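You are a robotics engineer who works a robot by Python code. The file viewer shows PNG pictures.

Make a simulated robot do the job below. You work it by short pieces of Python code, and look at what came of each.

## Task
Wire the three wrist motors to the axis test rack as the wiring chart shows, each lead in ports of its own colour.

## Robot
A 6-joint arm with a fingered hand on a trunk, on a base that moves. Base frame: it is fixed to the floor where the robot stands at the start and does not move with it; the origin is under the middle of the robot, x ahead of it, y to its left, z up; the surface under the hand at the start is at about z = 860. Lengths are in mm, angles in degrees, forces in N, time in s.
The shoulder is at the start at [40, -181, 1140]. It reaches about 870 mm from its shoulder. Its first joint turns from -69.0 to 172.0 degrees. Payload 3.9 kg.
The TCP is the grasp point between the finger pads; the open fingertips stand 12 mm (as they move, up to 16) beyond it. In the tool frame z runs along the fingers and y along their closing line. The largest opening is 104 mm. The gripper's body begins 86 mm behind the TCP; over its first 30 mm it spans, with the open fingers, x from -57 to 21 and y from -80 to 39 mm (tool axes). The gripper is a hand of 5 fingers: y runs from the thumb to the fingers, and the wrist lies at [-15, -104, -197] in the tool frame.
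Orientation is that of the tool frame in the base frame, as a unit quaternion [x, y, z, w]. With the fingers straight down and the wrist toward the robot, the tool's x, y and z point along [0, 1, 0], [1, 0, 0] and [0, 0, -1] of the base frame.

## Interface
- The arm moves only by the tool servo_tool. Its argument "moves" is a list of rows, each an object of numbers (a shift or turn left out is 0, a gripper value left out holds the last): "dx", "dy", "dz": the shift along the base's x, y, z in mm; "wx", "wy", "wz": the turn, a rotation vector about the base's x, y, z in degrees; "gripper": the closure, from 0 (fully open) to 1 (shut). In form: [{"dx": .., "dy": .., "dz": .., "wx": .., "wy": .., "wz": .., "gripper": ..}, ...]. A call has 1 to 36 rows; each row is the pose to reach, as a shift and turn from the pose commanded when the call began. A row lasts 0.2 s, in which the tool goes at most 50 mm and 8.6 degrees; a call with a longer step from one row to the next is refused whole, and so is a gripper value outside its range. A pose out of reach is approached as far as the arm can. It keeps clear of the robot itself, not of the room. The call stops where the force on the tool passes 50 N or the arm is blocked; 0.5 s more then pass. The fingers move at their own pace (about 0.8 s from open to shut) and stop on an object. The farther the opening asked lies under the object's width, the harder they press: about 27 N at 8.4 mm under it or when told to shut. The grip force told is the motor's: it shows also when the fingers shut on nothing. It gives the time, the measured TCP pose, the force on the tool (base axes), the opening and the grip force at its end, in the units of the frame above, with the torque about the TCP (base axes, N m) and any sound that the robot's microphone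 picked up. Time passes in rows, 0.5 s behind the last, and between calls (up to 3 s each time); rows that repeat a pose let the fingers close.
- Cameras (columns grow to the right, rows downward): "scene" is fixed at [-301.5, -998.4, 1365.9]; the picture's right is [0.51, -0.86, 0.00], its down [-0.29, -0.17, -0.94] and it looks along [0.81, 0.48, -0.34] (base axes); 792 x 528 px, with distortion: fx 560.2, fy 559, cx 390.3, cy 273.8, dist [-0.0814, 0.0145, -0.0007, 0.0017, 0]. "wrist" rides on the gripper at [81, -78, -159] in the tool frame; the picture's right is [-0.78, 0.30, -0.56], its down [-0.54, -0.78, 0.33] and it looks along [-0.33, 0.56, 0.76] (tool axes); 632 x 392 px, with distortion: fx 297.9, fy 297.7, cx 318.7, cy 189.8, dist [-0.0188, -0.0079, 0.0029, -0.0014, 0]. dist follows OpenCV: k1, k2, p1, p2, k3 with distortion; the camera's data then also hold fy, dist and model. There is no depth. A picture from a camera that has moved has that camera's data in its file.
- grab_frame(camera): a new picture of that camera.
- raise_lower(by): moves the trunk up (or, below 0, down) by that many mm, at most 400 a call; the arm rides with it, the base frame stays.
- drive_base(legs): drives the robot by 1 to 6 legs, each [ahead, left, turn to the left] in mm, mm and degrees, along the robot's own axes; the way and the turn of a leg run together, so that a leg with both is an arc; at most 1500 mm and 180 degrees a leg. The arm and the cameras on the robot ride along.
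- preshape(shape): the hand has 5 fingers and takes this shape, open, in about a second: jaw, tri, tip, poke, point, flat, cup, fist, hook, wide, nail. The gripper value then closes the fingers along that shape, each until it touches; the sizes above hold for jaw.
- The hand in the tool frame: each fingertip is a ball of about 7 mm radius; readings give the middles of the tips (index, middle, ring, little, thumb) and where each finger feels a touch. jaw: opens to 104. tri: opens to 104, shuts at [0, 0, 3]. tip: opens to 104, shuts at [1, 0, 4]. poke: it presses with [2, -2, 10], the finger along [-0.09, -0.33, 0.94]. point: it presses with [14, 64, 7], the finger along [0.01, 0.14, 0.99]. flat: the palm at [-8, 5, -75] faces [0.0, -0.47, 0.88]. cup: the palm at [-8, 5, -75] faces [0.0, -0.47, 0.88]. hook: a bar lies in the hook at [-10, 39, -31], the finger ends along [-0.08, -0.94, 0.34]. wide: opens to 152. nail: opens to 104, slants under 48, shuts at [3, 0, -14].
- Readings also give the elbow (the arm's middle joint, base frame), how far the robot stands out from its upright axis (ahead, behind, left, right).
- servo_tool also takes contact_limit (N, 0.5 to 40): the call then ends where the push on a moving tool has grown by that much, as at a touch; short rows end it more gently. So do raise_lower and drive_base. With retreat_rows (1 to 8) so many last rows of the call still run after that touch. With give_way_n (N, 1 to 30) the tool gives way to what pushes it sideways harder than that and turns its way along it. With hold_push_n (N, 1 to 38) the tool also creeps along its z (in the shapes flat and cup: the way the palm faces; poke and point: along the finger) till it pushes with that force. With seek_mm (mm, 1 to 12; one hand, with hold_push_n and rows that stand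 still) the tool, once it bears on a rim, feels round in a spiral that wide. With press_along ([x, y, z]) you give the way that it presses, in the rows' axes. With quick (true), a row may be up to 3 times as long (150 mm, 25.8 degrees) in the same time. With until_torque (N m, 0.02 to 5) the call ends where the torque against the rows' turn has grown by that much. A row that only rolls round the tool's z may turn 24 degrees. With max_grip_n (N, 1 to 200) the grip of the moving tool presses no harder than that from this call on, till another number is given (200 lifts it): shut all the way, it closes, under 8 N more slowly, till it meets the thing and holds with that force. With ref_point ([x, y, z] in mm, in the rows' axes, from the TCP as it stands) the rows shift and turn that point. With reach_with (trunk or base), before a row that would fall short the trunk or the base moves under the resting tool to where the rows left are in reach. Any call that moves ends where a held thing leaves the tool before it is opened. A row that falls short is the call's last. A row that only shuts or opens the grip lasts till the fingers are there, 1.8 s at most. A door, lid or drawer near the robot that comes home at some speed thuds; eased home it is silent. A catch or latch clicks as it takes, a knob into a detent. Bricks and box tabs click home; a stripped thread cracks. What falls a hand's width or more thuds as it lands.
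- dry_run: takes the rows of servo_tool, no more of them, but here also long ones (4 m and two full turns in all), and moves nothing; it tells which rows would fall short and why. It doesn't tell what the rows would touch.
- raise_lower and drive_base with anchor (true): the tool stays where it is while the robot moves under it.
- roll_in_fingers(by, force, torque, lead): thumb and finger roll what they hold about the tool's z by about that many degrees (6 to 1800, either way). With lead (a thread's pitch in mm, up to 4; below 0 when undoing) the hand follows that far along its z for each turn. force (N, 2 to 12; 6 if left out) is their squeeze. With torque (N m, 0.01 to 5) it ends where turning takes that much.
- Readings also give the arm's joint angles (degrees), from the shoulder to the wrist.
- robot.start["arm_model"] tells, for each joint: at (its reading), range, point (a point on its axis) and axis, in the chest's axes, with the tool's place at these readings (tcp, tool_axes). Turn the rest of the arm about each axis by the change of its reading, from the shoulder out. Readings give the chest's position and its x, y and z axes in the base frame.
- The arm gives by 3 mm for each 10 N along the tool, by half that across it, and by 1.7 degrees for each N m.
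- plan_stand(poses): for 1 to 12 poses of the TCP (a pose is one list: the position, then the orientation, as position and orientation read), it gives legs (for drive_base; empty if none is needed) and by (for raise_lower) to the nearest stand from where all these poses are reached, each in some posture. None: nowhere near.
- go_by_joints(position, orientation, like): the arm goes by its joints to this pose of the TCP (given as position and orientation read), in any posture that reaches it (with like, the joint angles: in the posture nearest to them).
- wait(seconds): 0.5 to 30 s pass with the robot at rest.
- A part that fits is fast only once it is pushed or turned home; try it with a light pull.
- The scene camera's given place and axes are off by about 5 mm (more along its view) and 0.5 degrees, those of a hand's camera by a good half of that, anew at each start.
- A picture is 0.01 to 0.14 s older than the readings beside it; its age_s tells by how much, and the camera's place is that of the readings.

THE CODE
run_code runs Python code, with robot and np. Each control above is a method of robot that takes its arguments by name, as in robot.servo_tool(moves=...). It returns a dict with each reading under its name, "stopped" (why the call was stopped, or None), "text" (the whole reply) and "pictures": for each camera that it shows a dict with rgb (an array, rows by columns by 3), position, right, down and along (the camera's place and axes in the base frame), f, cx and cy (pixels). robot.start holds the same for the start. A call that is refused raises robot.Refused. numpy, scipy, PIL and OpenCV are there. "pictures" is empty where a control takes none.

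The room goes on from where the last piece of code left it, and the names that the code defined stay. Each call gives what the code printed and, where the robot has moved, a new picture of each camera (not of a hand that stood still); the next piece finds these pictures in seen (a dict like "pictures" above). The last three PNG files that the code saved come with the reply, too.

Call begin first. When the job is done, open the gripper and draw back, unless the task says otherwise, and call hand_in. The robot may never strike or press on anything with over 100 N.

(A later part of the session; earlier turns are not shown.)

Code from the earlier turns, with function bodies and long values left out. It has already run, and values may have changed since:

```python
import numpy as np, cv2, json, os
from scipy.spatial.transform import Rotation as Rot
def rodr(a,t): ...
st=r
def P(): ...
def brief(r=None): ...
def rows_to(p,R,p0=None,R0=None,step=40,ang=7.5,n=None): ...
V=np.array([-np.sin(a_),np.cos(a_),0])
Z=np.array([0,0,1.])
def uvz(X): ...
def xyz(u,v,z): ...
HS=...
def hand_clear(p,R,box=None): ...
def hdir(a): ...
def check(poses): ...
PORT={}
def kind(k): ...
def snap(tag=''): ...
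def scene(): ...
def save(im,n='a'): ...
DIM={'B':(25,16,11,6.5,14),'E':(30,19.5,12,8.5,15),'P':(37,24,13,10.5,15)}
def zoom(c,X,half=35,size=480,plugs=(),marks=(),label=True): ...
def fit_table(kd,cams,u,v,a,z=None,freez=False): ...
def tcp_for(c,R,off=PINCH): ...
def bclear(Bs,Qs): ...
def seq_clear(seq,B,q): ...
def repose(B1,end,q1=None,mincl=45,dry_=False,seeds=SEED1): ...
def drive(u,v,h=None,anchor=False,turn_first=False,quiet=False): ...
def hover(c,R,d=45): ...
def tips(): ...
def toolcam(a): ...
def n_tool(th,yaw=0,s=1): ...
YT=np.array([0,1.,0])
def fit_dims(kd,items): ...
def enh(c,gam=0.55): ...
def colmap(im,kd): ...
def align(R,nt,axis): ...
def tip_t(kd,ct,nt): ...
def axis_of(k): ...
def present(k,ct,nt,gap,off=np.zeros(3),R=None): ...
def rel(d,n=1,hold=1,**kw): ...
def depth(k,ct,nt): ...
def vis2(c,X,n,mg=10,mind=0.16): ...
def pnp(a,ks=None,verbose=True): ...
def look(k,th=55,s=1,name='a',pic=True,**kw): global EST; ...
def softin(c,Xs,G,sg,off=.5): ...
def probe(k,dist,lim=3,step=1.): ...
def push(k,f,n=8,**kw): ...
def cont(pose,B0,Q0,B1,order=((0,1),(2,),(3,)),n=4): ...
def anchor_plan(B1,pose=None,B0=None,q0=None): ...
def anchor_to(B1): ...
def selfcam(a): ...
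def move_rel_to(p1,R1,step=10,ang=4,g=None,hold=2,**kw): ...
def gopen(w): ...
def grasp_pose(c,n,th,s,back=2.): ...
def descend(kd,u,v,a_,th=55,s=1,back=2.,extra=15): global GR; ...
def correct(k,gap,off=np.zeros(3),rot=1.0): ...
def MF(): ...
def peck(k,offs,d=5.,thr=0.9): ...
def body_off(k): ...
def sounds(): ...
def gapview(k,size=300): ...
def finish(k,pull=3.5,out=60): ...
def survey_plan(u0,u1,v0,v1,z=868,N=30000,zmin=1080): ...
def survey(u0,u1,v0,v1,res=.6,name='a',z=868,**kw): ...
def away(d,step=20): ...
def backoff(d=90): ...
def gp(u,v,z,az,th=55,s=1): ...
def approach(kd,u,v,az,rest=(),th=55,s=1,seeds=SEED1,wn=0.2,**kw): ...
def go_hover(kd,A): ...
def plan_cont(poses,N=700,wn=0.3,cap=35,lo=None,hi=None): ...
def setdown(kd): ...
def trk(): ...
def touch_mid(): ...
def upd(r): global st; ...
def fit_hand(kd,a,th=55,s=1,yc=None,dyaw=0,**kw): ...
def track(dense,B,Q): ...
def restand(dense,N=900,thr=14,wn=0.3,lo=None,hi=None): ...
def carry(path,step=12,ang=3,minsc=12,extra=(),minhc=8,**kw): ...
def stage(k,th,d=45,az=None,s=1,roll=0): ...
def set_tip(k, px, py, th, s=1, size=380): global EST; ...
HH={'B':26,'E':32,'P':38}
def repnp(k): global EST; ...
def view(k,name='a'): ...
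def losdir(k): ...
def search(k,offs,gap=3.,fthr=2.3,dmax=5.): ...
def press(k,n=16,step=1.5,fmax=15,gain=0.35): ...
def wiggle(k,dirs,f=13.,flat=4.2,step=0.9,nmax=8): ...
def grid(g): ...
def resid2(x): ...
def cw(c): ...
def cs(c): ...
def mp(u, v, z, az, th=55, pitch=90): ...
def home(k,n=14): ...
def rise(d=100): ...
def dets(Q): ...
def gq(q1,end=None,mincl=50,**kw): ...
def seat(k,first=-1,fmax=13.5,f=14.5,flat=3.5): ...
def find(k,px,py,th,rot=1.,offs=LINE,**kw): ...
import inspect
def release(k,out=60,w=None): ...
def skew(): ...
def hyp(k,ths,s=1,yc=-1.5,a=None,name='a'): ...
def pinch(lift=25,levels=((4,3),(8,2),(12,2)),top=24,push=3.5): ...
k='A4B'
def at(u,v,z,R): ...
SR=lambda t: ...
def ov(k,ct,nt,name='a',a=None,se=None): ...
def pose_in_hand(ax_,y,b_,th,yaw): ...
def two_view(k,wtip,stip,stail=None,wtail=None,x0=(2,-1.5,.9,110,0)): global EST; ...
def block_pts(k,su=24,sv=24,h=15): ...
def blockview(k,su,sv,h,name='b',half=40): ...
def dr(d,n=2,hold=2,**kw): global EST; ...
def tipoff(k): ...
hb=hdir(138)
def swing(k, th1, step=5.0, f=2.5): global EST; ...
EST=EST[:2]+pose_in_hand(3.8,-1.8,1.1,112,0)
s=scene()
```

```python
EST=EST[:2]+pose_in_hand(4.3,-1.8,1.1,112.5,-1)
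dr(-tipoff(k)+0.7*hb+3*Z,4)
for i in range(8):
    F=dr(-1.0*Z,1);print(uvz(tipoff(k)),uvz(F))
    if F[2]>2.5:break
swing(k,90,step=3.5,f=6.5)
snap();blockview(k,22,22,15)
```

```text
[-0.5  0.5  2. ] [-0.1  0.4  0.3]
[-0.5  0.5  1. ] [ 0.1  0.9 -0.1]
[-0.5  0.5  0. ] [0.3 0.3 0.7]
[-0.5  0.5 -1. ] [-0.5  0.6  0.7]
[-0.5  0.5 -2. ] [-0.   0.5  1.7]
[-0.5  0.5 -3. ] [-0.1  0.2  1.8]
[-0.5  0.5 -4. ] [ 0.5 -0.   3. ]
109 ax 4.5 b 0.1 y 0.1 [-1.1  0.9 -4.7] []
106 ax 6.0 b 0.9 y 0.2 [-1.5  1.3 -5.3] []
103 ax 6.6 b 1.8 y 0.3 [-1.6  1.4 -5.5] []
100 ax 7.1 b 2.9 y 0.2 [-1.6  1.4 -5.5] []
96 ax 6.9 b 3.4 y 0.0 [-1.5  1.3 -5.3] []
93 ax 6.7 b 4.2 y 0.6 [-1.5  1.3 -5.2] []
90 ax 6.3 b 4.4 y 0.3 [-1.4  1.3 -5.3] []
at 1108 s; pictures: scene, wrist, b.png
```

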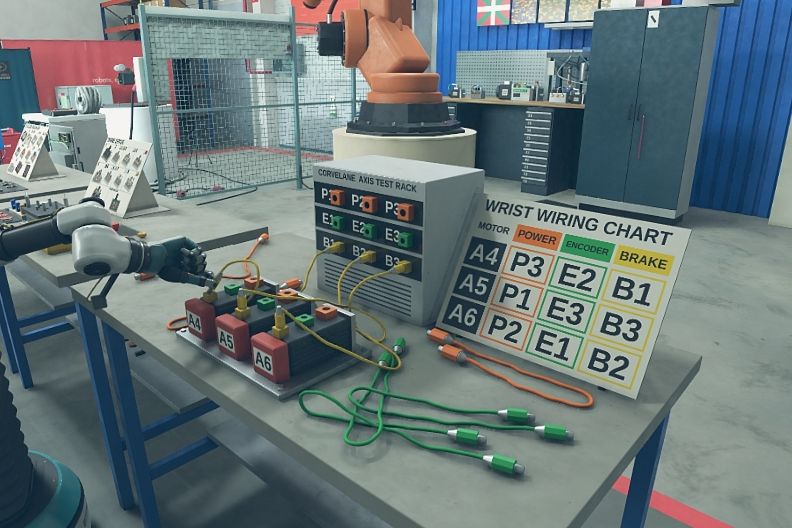

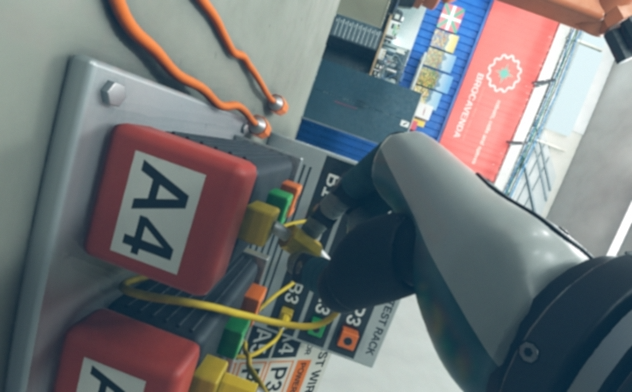

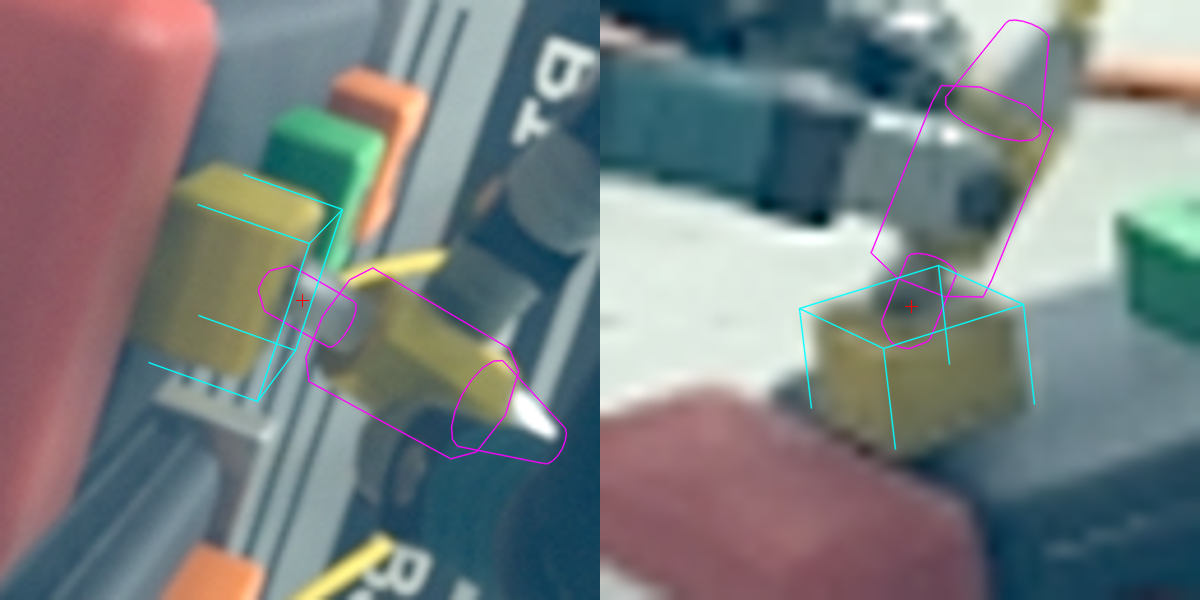

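```python
def fstate():
    p,R,ct,nt=EST;nw=R@nt;F=np.array(st.get('mean force',st['force']))
    return 'ax %.1f b %.1f y %.1f gf %.1f'%(-F@nw,F@np.cross(nw,R[:,1]),F@R[:,1],st['grasp_force']),*skew(),[l for l in st['text'].split('\n') if l.startswith('touch')]
print(*fstate())
for f in (18,14,12):
    upd(robot.servo_tool(moves=[{'gripper':1}]*4,max_grip_n=f));print(f,*fstate())
snap();blockview(k,22,22,15)
```

```text
ax 6.3 b 4.4 y 0.3 gf 24.6 [ 0.  23.6  1.2] [ 0.3 -1.3  3.6] ['touch: [[1.0, 7.9, 3.5], -, -, -, [0.9, -8.5, 3.6]]']
18 ax 7.0 b 3.7 y 0.1 gf 18.6 [-0.1 23.5  1.4] [ 0.4 -1.2  3.5] ['touch: [[0.8, 7.7, 4.7], -, -, -, [1.1, -8.4, 2.8]]']
14 ax 5.8 b 2.0 y -0.1 gf 14.2 [ 0.5 18.6  2.8] [ 2.4 -0.5  3.1] ['touch: [[3.0, 7.8, 4.4], -, -, -, [1.9, -7.2, 2.2]]']
12 ax 2.9 b 0.1 y -0.5 gf 12.5 [ 0.2 19.4  0.9] [ 1.7 -1.3  2.8] ['touch: [[1.8, 7.2, 3.5], -, -, -, [1.9, -8.2, 3.2]]']
at 1111 s; pictures: scene, wrist, b.png
```

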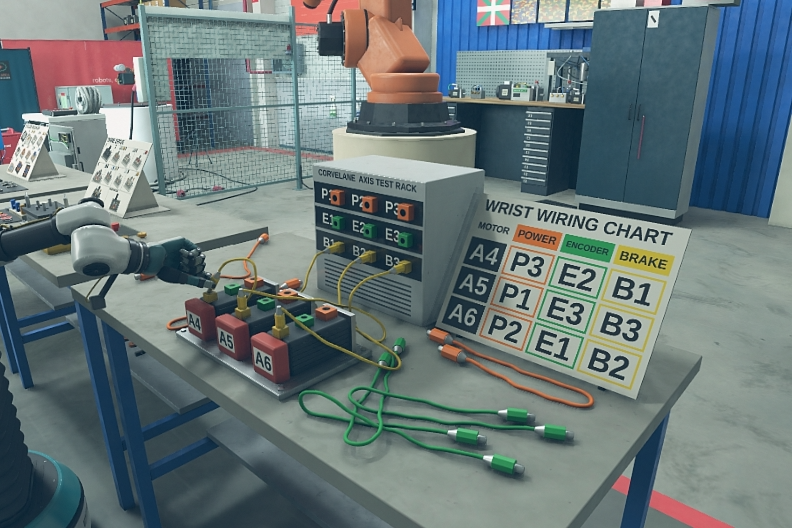

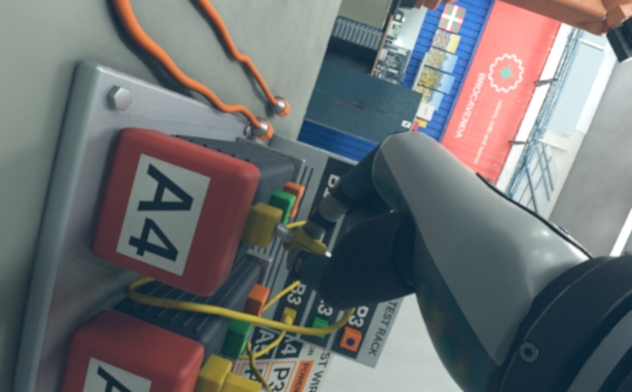

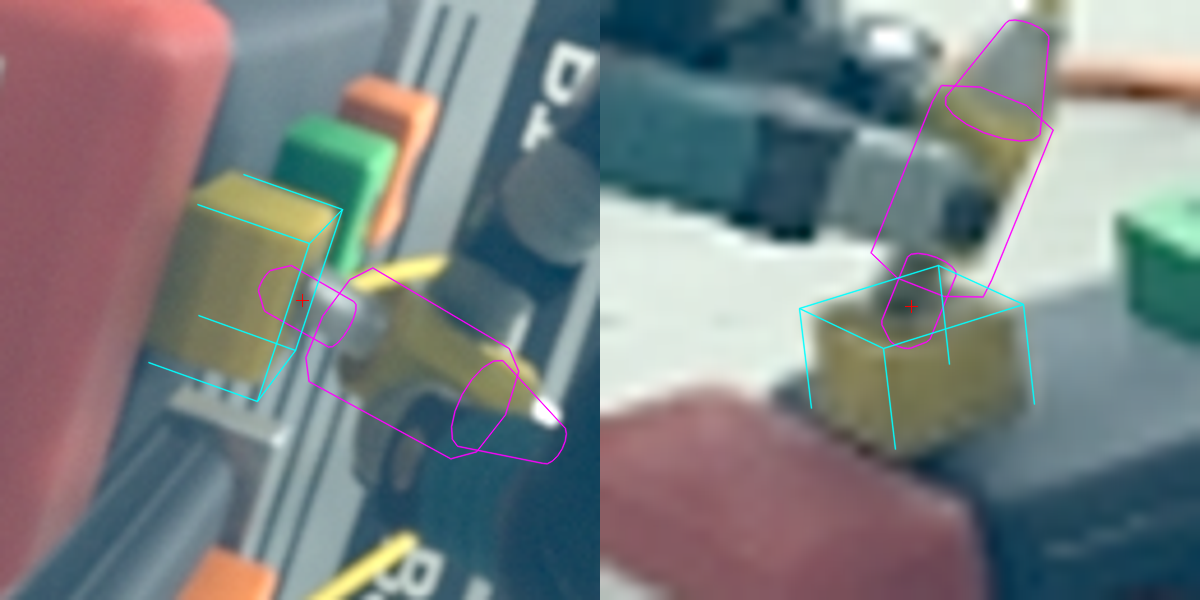

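```python
swing(k,66,step=4,f=3.2);print(*fstate())
snap();blockview(k,22,22,15)
```

```text
86 ax 3.3 b 1.1 y -0.5 [-1.5  1.3 -5.4] []
82 ax 2.9 b 1.9 y -0.2 [-1.5  1.3 -5.4] []
78 ax 3.8 b 1.7 y 0.0 [-1.5  1.4 -5.6] []
74 ax 2.9 b 1.9 y -0.4 [-1.5  1.4 -5.4] []
70 ax 3.2 b 1.9 y 0.0 [-1.5  1.4 -5.5] []
66 ax 3.1 b 1.2 y -0.6 [-1.5  1.4 -5.6] []
ax 3.1 b 1.2 y -0.6 gf 12.4 [-0.3 20.8  0.4] [ 1.5 -1.3  2.7] ['touch: [[0.9, 7.7, 2.3], -, -, -, [0.5, -7.5, 1.8]]']
at 1116 s; pictures: scene, wrist, b.png
```

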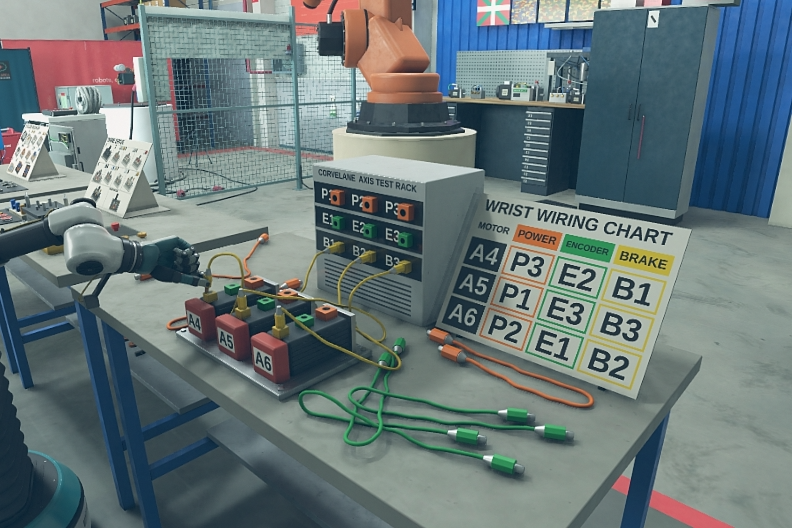

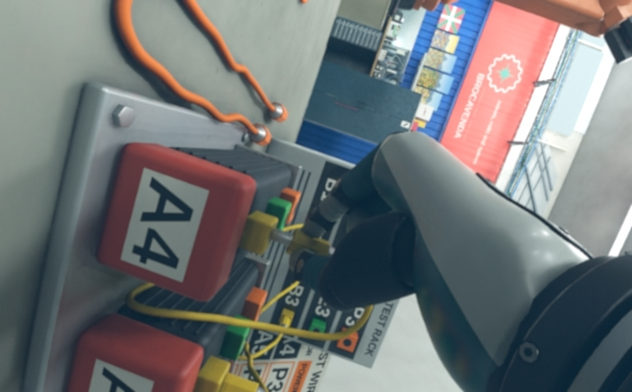

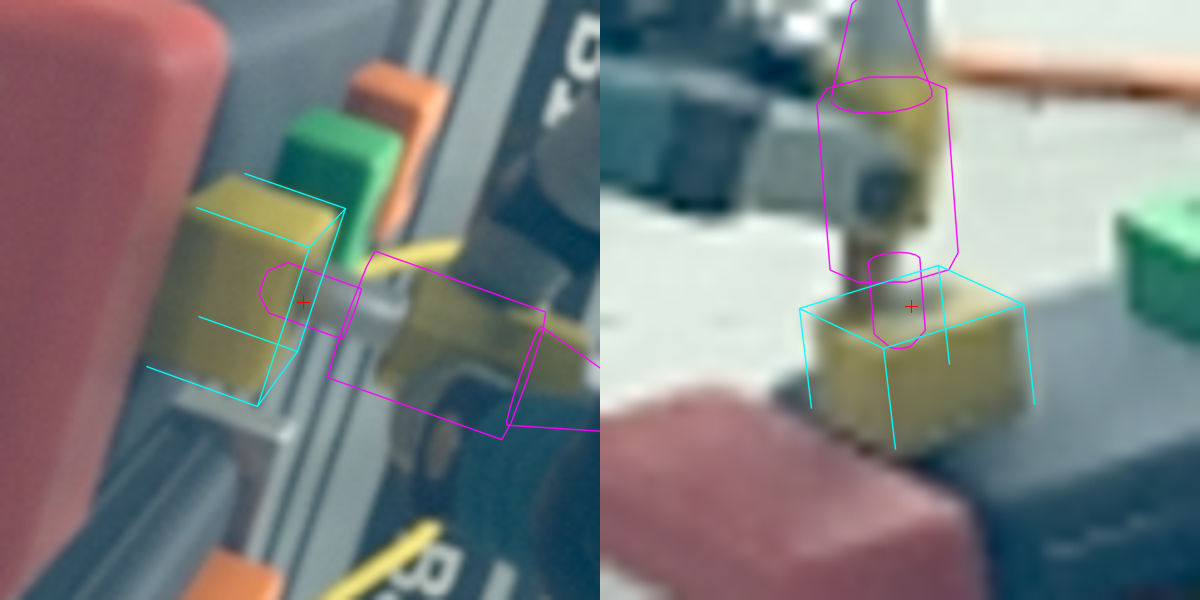

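```python
upd(robot.servo_tool(moves=[{'gripper':1}]*2,max_grip_n=200));print(*fstate())
dr(3*Z,1,hold=0);dr(-hdir(158)*5.0,1,hold=1);print(*fstate())
for i in range(6):
    F=dr(-1.3*Z,1);print(uvz(F),end=' ')
    if F[2]>3:break
print(i,*fstate())
snap();blockview(k,22,22,15)
```

```text
ax 2.9 b 1.4 y 0.2 gf 27.0 [ 0.6 18.  -0.4] [ 0.8 -0.8  2.6] ['touch: [[1.6, 7.2, 3.0], -, -, -, [1.6, -8.1, 1.7]]']
ax -0.5 b 0.2 y 0.1 gf 11.8 [-3.5 18.6  0.7] [ 3.8 -0.8  2.6] ['touch: [[0.9, 6.9, 4.0], -, -, -, [3.5, -8.1, 2.7]]']
[0.5 0.6 1.1] [0.7 0.2 1.3] [0.8 0.7 3.3] 2 ax 3.3 b -0.0 y 1.0 gf 27.0 [ 0.3 18.5  1.8] [ 0.8 -1.2  2.7] ['touch: [[0.6, 8.0, 3.0], -, -, -, [0.2, -7.8, 1.7]]']
at 1121 s; pictures: scene, wrist, b.png
```

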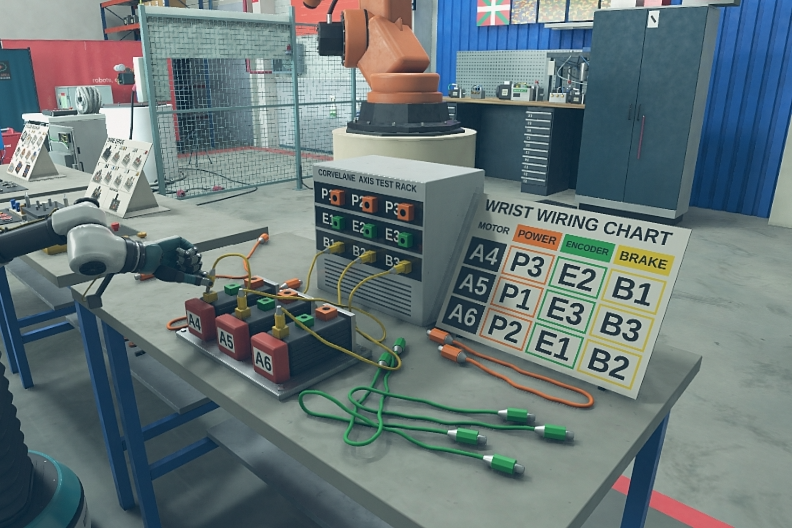

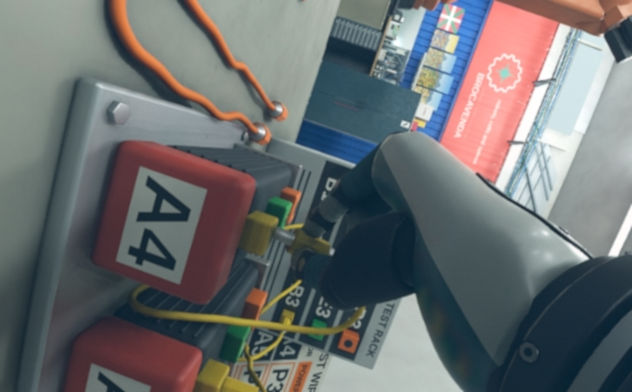

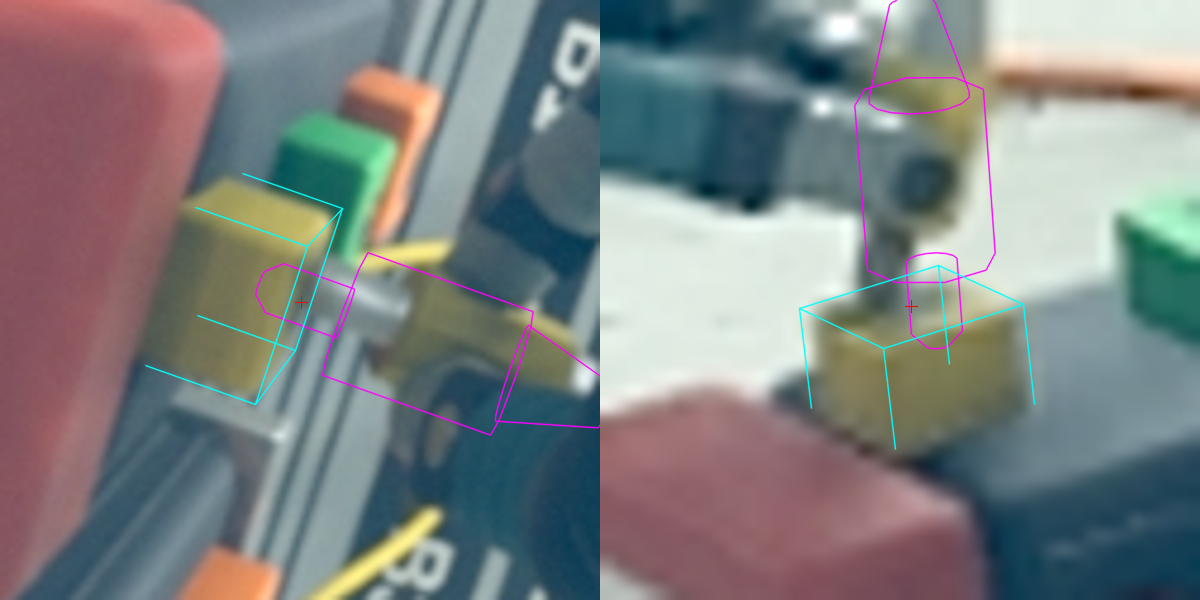

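```python
def drot(wv,about,d=np.zeros(3),step=3,ang=2,hold=2,**kw):
    # rotate the hand by world rotvec wv (deg) about a world point (in the EST frame), dead-reckoned
    global EST
    p,R=EST[:2];Rw=Rot.from_rotvec(np.radians(wv)).as_matrix();p1=about+Rw@(p-about)+d;R1=Rw@R
    rows=rows_to(p1,R1,p,R,step=step,ang=ang);rows+=[dict(rows[-1])]*hold;upd(robot.servo_tool(moves=rows,**kw));EST=(p1,R1)+EST[2:]
EST=EST[:2]+pose_in_hand(-3,-1.5,1.1,85,0)
p,R=EST[:2]
for dth in (0,8,14,20):
    Rw=rodr(R[:,1],np.radians(-dth));tp=p+R@tip_t('B',*EST[2:]);p1=PORT[k]-7*Z+Rw@(p-tp)
    print(dth,uvz(Rw@R@EST[3]),hand_clear(p1,Rw@R),check([(p1,Rw@R)]))
```

```text
path score 33.7 endq [  39.9   41.1    0.    57.5   82.9  -50.7 -127.5] hand clear [16.  0.]
0 [-0.3  0.2 -0.9] (np.float64(15.939934082749563), 0) (np.float64(33.7239676703098), np.float64(15.939934082749563))
path score 31.5 endq [  34.6   42.5    0.    60.7   92.4  -43.6 -137.1] hand clear [16.  0.]
8 [-0.2  0.2 -1. ] (np.float64(16.058179176846135), 0) (np.float64(31.526683380571253), np.float64(16.058179176846135))
path score 24.2 endq [  32.    43.2    0.    61.   101.6  -39.6 -147.8] hand clear [16.  0.]
14 [-0.1  0.1 -1. ] (np.float64(16.099618813222076), 0) (np.float64(24.24654958331837), np.float64(16.099618813222076))
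path score 10.5 endq [  30.6   43.6    0.    59.1  113.1  -37.8 -161.5] hand clear [16.  0.]
20 [-0.  0. -1.] (np.float64(16.130260752298682), 0) (np.float64(10.466068599414086), np.float64(16.130260752298682))
at 1121 s; pictures: none, as the robot has not moved
```

```python
dr(4*Z,1,hold=0);p,R=EST[:2];tp=p+R@tip_t('B',*EST[2:]);print(uvz(tipoff(k)))
drot(-14*R[:,1],tp,-hdir(158)*4.5+1*Z);print(*fstate(),uvz(tipoff(k)))
snap();blockview(k,22,22,15)
```

```text
[-1.4  4.5  5.9]
ax -0.4 b 0.0 y -0.2 gf 11.8 [ 1.8 20.9  1.6] [ 1.6 -1.1  3.2] ['touch: [[1.9, 8.3, 3.8], -, -, -, [1.2, -7.9, 1.8]]'] [2.8 2.8 6.9]
at 1125 s; pictures: scene, wrist, b.png
```

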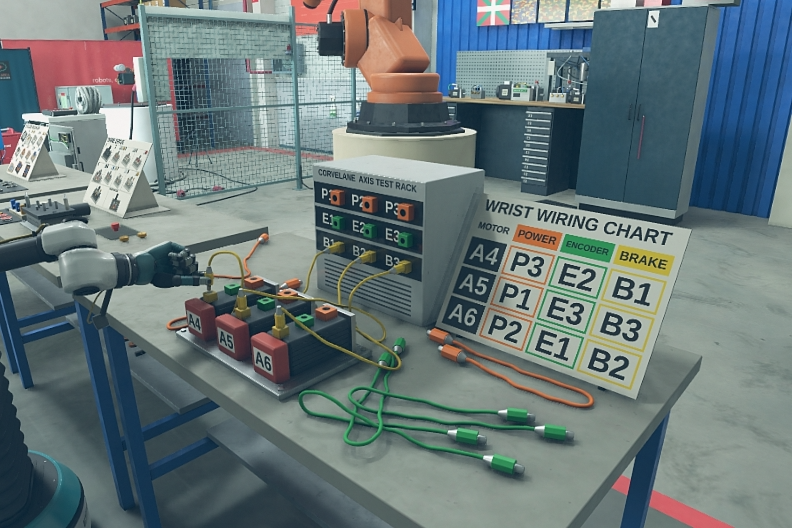

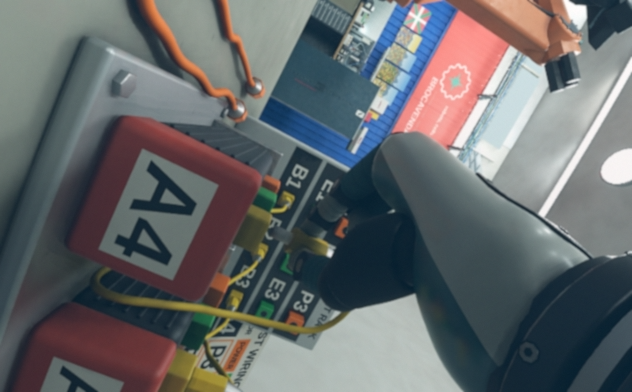

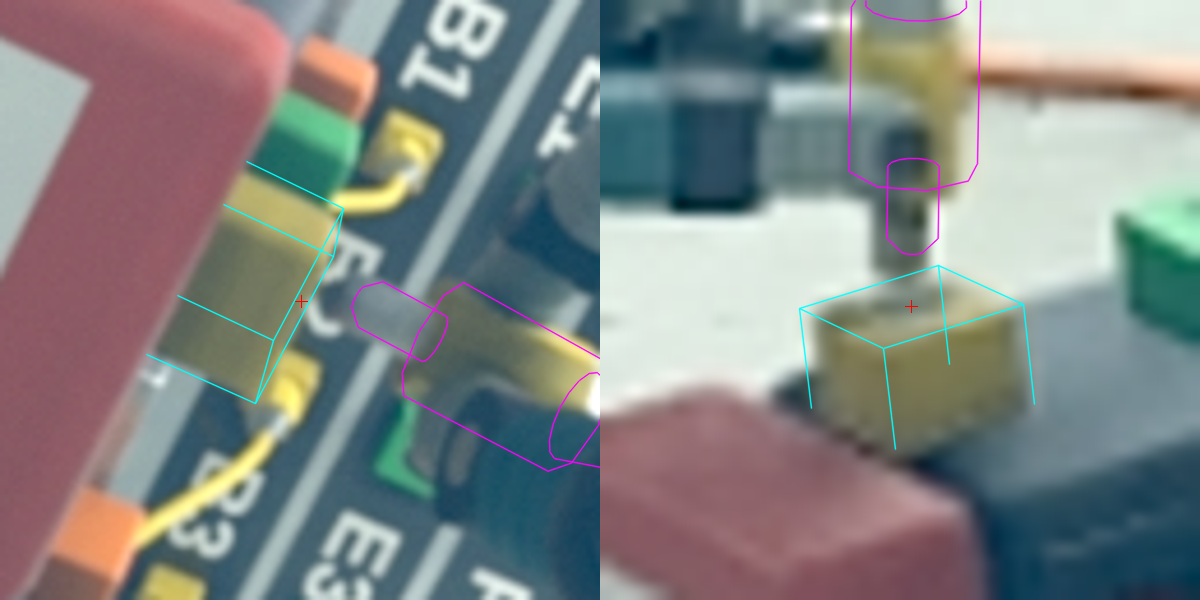

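```python
dr(-1.9*V,1,hold=0);dr(-2*Z,1,hold=0)
for i in range(9):
    F=dr(-1.3*Z,1);print(uvz(F),end=' ')
    if F[2]>3.5:break
print(i,*fstate())
snap();blockview(k,22,22,15)
```

```text
[-0.2 -0.1 -0.5] [-0.5  0.   0.3] [-0.4 -0.3  0.8] [-0.2 -1.1  1.9] [-0.8 -0.7  2.7] [-0.3 -1.3  3.6] 5 ax 3.7 b 0.2 y -1.2 gf 26.7 [ 0.8 18.1  1.2] [ 0.3 -1.   2.2] ['touch: [[1.0, 6.4, 2.6], -, -, -, [-0.1, -9.0, 1.9]]']
at 1131 s; pictures: scene, wrist, b.png
```

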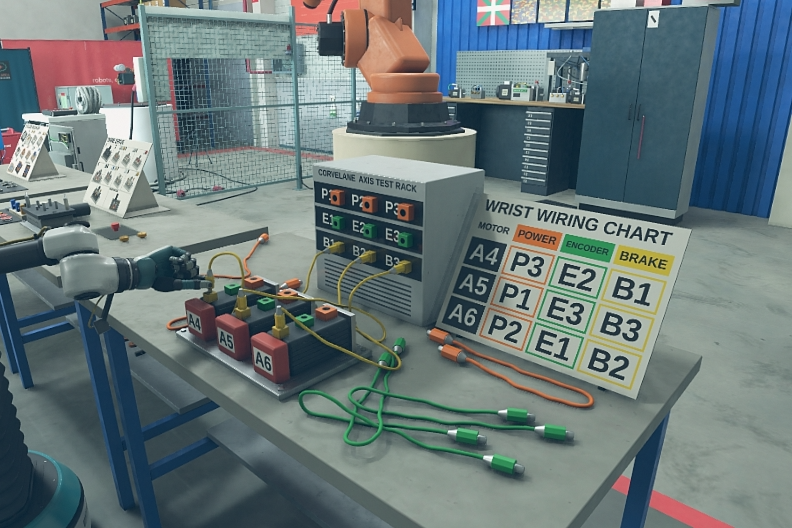

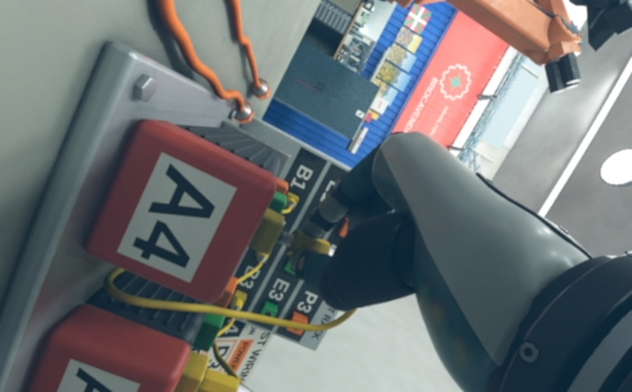

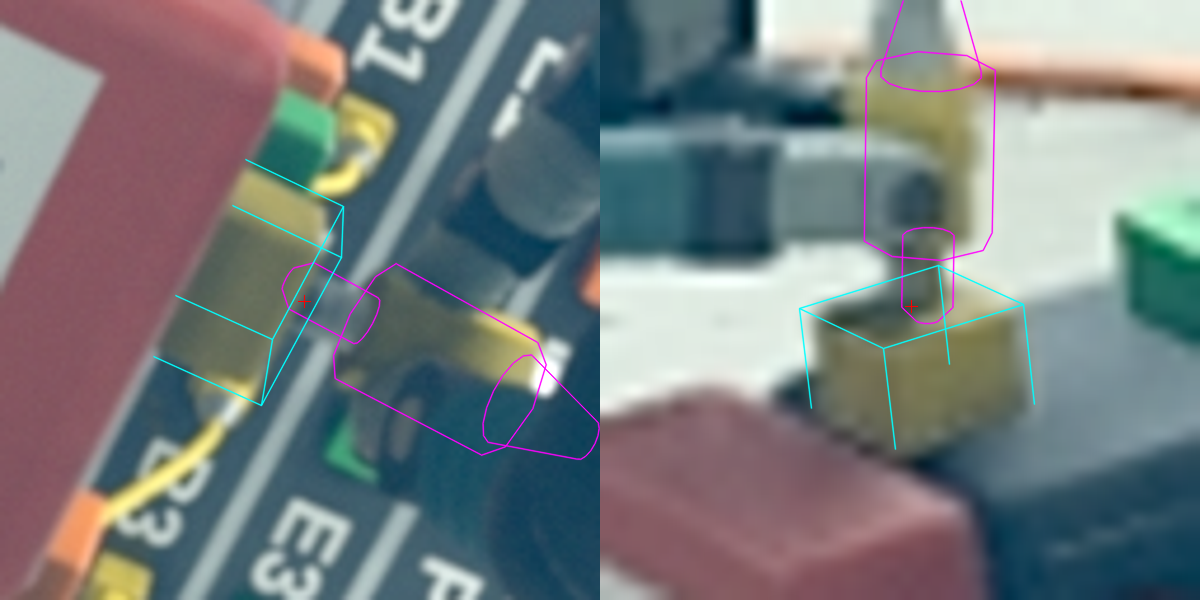

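```python
p0=P()
ok=press(k,8,step=1.3,fmax=7.5,gain=.45)
if not ok: ok=wiggle(k,[hb,-R[:,1]*[1,1,0],R[:,1]*[1,1,0]],f=7.5,flat=2.5,nmax=4)
print(*fstate());EST=(EST[0]+P()-p0,)+EST[1:]
snap();blockview(k,22,22,15)
```

```text
0.6:5.1(-0.8,0.0) 0.9:5.9(-0.9,-0.8) 1.6:7.2(-0.6,-0.3) 3.8:5.7(-1.1,0.2) 4.0:8.2(-0.8,-1.1)
[-0.7  0.7  0. ] -0.2:7.7(-0.2,-1.0) -0.1:6.7(-0.5,-0.5) 1.0:7.2(-2.2,-0.3) 1.1:7.1(-2.8,-0.3)
[-0.7 -0.7  0. ] 1.2:7.1(-0.1,-2.3) 0.4:7.9(1.0,-2.3) 0.6:8.1(0.6,-1.9) 1.0:7.6(-0.4,-2.0)
[0.7 0.7 0. ] 0.5:7.6(0.4,0.8) 0.6:7.0(-0.9,1.0) 2.6:6.6(-0.3,1.1) 2.6:6.7(-1.6,-0.7)
ax 6.5 b -1.5 y -1.5 gf 27.0 [-0.7 17.4  1.4] [ 1.  -1.   2.3] ['touch: [[0.7, 7.8, 2.5], -, -, -, [0.9, -7.7, 1.5]]']
at 1144 s; pictures: scene, wrist, b.png
```

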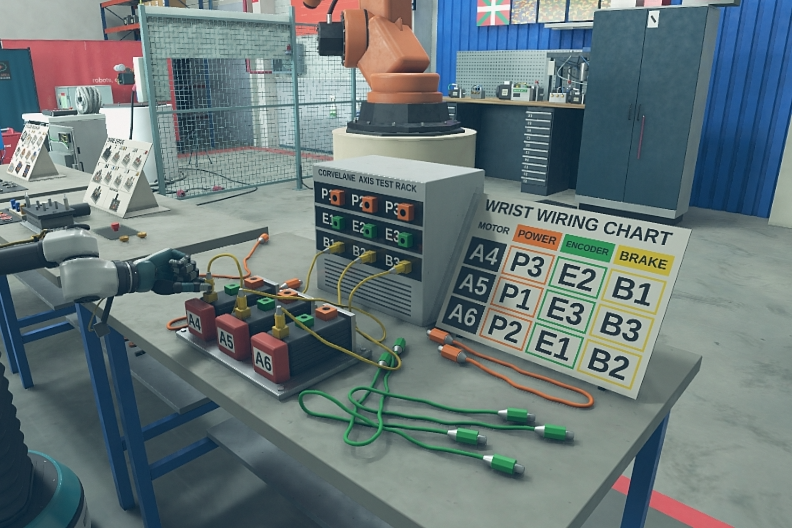

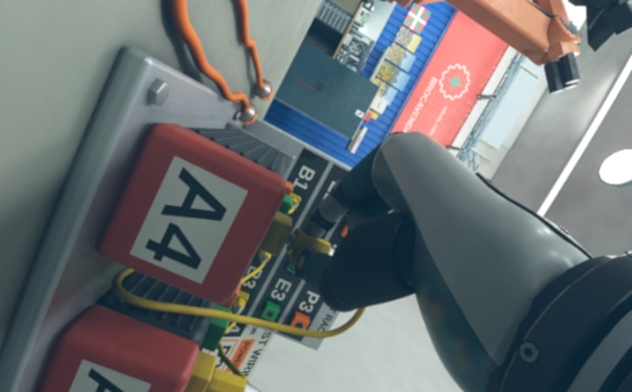

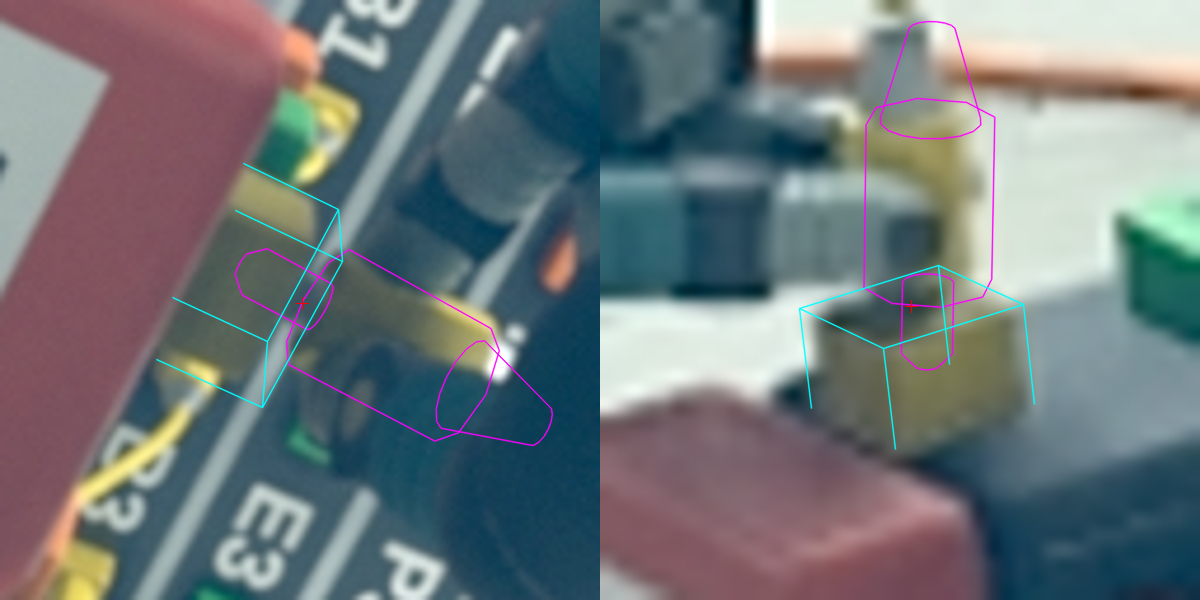

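```python
def relieve(thr=1.5):
    for i in range(8):
        F=np.array(st.get('mean force',st['force']))
        if np.linalg.norm(F)<thr:break
        dr(np.clip(F*0.4,-3,3),2)
def pics(k,name='a',d=20,size=450):
    ax=axis_of(k);a=snap();h=HH[kind(k)]+19;save(np.hstack([zoom(enh(a,.8),PORT[k]-ax*d,h,size),zoom(enh(scene(),.8),PORT[k]-ax*d,h+15,size)]),name)
def regrip(k,dth=0,gap=4.5,up=6.):
    ax=axis_of(k);kd=kind(k);L,W=DIM[kd][:2]
    relieve();t=np.array(st['fingertips']);mid=(t[0]+t[4])/2;mid[1]+=0
    p,R=EST[:2];cur=p+R@mid-PORT[k];print('pinch rel port',uvz(cur))
    upd(robot.servo_tool(moves=[{'gripper':gopen(w)} for w in(W-4,W,W+4,W+8,W+12,W+12)]));print(MF(),sounds())
    lat=cur-ax*(cur@ax);tgt=PORT[k]+0.6*lat-ax*(gap+L+up)
    drot(dth*R[:,1],p+R@np.array([.3,0,3.8]),tgt-(p+R@np.array([.3,0,3.8])),step=4,contact_limit=4);print(MF(),st['stopped'])
    for f,m in((4,4),(8,2)):
        upd(robot.servo_tool(moves=[{'gripper':1}]*m,max_grip_n=f));print(f,st['grip_width'],st['grasp_force'],MF(),*skew())
    pics(k)
regrip(k,dth=14)
```

```text
pinch rel port [ 1.6 -0.9 15.8]
[-0.1 -0.   0.3] []
[-0.1  0.1  0.1] None
4 10.3 2.9 [0.  0.4 0.6] [ 1.5 22.9  0.8] [0.4 0.4 3. ]
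8 9.7 4.5 [-0.4  0.3  1.2] [ 1.5 22.9  0.8] [0.4 0.4 3. ]
at 1154 s; pictures: scene, wrist, a.png
```

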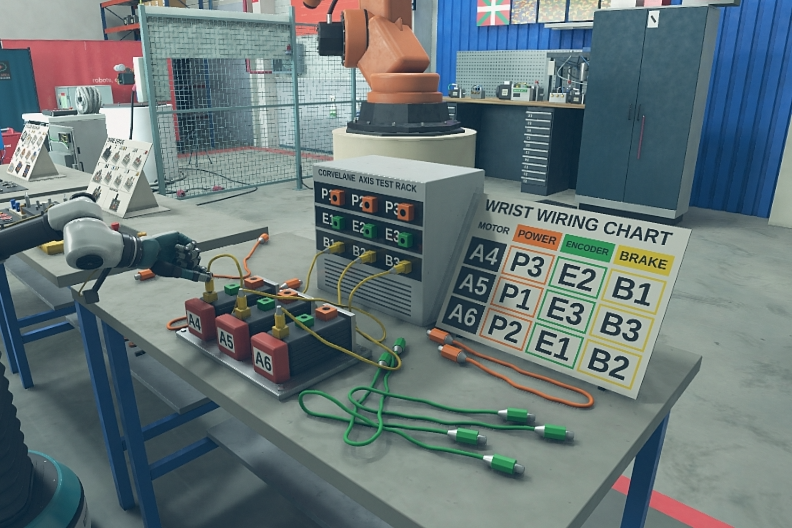

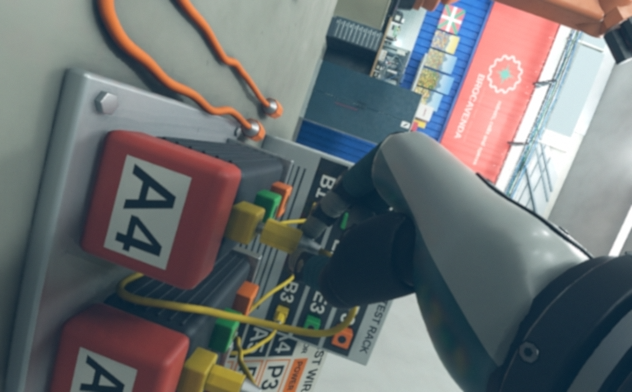

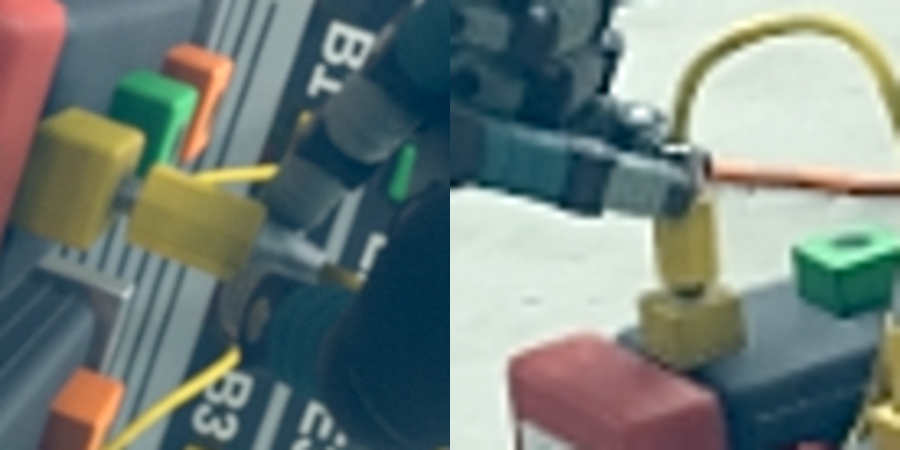

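```python
upd(robot.servo_tool(moves=[{'gripper':1}]*2,max_grip_n=200));print(MF(),*skew())
ok=press(k,14,step=1.5,fmax=17);brief();print(*skew())
if ok: release(k)
else: pics(k)
```

```text
[-0.   0.2  1.9] [ 1.7 17.4  1.6] [0.3 1.  2.2]
-1.0:4.3(-0.4,1.0) -0.7:5.8(-0.3,0.5) 0.0:8.2(0.3,0.8) 0.3:9.2(0.0,1.4) 0.4:10.8(0.1,1.0) 1.5:12.3(-0.3,1.4) 2.0:13.6(0.2,1.2) 5.0:11.5(-1.0,0.4) ['heard: snap']
p [396.0, -168.0, 989.1] F [-0.93, 0.58, 11.54] T [0.01, -0.07, -0.02] w 6.6 gf 27.1 q [35.5, 43.2, 0.0, 65.7, 82.0, -49.6, -121.4] 
   > touch: [[0.9, 5.7, 4.4], -, -, -, [-0.2, -3.6, 4.4]]
   > heard: snap
[ 0.9 16.9  0.9] [0.6 1.2 2.6]
[-0.7  0.5  0.9] []
p [362.6, -124.0, 1021.6] F [-0.06, 0.28, 0.12] T [-0.02, 0.01, 0.02] w 33.7 gf 0.1 q [18.8, 54.5, 0.0, 88.4, 82.9, -41.9, -103.1]
at 1171 s; pictures: scene, wrist, a.png
```

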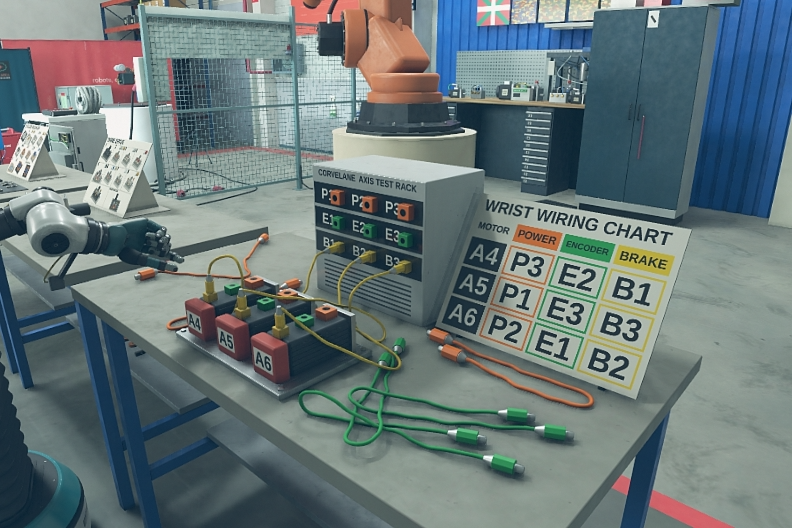

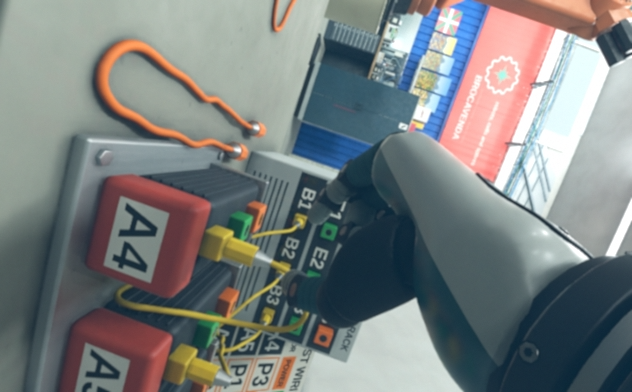

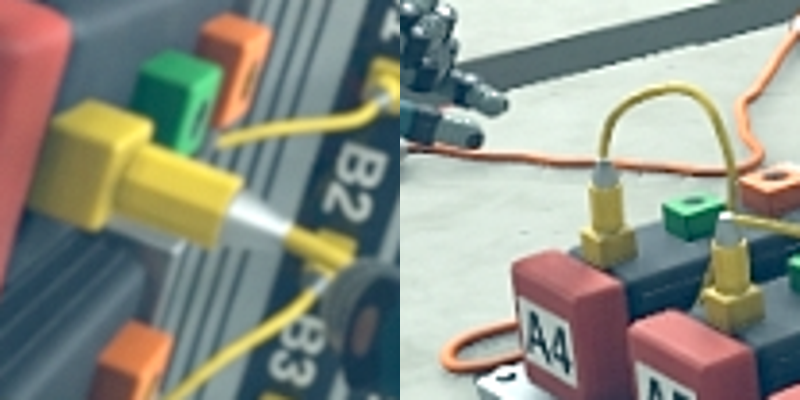

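```python
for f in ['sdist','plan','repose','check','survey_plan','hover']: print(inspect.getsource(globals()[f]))
print(HS)
rise(120)
a=survey(340,760,-800,-330,res=.6)
```

```text
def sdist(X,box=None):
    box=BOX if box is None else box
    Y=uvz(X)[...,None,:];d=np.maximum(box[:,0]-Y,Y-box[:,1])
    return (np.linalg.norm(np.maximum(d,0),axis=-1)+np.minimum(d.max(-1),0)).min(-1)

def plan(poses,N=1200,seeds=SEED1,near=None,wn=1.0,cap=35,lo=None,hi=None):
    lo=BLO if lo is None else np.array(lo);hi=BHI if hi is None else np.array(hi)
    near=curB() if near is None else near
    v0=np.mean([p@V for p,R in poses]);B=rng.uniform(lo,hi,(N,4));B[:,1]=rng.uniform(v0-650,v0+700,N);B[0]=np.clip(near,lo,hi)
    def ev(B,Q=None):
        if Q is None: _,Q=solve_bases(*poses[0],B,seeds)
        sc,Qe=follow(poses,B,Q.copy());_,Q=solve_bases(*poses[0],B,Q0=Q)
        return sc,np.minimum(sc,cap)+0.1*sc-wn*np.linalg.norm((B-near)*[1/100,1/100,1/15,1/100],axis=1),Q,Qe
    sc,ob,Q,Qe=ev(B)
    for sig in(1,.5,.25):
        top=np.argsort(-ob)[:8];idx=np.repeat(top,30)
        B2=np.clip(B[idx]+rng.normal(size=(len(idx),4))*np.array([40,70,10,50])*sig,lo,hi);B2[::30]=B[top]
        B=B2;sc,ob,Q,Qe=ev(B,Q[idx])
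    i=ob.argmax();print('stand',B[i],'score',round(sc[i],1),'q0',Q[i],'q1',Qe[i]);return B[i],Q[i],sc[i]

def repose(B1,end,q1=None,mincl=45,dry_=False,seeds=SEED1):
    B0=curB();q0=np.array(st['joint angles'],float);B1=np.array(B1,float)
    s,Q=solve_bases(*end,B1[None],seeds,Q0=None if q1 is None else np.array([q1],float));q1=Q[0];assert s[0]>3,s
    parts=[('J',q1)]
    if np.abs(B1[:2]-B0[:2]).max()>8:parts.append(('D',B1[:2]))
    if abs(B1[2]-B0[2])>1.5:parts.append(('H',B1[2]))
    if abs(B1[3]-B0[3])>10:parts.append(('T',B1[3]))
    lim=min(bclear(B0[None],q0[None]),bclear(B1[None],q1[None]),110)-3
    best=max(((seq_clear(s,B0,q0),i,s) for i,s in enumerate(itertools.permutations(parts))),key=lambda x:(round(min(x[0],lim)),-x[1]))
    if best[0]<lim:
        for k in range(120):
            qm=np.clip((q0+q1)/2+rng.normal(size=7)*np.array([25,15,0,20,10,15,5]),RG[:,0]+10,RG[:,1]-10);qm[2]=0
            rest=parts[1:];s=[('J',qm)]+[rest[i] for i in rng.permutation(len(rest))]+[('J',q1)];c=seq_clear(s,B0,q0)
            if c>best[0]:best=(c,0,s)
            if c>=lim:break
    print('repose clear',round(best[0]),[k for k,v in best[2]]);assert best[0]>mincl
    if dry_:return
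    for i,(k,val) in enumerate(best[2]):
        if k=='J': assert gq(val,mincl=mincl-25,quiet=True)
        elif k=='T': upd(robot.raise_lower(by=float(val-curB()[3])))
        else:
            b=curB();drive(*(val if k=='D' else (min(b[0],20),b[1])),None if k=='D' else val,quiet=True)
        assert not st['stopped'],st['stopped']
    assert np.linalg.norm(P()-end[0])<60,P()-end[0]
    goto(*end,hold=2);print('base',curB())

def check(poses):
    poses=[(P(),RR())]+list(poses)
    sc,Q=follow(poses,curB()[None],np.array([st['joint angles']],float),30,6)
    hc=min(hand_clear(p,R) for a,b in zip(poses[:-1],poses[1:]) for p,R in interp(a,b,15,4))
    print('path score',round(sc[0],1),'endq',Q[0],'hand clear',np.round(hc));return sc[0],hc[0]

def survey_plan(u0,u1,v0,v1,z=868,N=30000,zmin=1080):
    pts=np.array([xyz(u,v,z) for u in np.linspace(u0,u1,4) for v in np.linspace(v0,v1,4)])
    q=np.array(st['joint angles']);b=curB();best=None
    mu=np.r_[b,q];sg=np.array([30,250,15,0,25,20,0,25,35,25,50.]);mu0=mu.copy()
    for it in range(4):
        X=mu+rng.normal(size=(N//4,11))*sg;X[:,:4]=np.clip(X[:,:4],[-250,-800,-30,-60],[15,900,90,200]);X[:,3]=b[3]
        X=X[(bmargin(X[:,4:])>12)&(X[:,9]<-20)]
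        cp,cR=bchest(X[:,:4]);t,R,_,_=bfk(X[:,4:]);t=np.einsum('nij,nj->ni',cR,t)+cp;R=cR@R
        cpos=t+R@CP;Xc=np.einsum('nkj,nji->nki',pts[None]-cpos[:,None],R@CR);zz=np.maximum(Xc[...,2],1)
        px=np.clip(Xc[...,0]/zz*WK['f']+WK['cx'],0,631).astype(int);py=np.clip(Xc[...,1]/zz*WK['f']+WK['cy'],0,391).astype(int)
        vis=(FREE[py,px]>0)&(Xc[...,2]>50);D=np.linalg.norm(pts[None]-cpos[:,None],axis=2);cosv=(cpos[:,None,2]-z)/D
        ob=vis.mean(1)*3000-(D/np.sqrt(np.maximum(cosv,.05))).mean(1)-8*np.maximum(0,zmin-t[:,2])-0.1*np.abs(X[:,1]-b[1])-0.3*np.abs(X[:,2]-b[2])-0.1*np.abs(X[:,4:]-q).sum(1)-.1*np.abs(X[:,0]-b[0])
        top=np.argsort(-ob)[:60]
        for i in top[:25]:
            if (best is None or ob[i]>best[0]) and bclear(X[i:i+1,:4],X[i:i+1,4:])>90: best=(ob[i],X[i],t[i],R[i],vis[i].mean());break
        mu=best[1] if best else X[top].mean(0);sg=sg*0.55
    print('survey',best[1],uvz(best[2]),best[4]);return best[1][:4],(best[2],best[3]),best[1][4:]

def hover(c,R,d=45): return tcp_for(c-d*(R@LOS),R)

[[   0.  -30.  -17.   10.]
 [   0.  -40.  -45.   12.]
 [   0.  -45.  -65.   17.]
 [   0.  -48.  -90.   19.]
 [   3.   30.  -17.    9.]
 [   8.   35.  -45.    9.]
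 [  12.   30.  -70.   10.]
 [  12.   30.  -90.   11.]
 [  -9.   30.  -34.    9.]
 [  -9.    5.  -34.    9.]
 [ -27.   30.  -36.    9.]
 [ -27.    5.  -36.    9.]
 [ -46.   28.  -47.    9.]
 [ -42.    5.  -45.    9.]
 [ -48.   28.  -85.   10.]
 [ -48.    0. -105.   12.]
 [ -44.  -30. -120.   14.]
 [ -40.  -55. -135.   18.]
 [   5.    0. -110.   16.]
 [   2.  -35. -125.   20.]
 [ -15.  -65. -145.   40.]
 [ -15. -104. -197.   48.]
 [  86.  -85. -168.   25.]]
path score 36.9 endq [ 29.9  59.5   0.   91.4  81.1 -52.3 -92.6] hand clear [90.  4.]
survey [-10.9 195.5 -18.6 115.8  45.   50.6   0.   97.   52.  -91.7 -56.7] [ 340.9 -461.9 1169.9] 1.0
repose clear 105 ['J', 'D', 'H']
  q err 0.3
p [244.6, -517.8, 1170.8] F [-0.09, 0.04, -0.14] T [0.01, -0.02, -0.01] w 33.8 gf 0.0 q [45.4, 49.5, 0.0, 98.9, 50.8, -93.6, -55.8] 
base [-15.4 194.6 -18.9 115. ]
at 1181 s; pictures: scene, wrist, a.png
```

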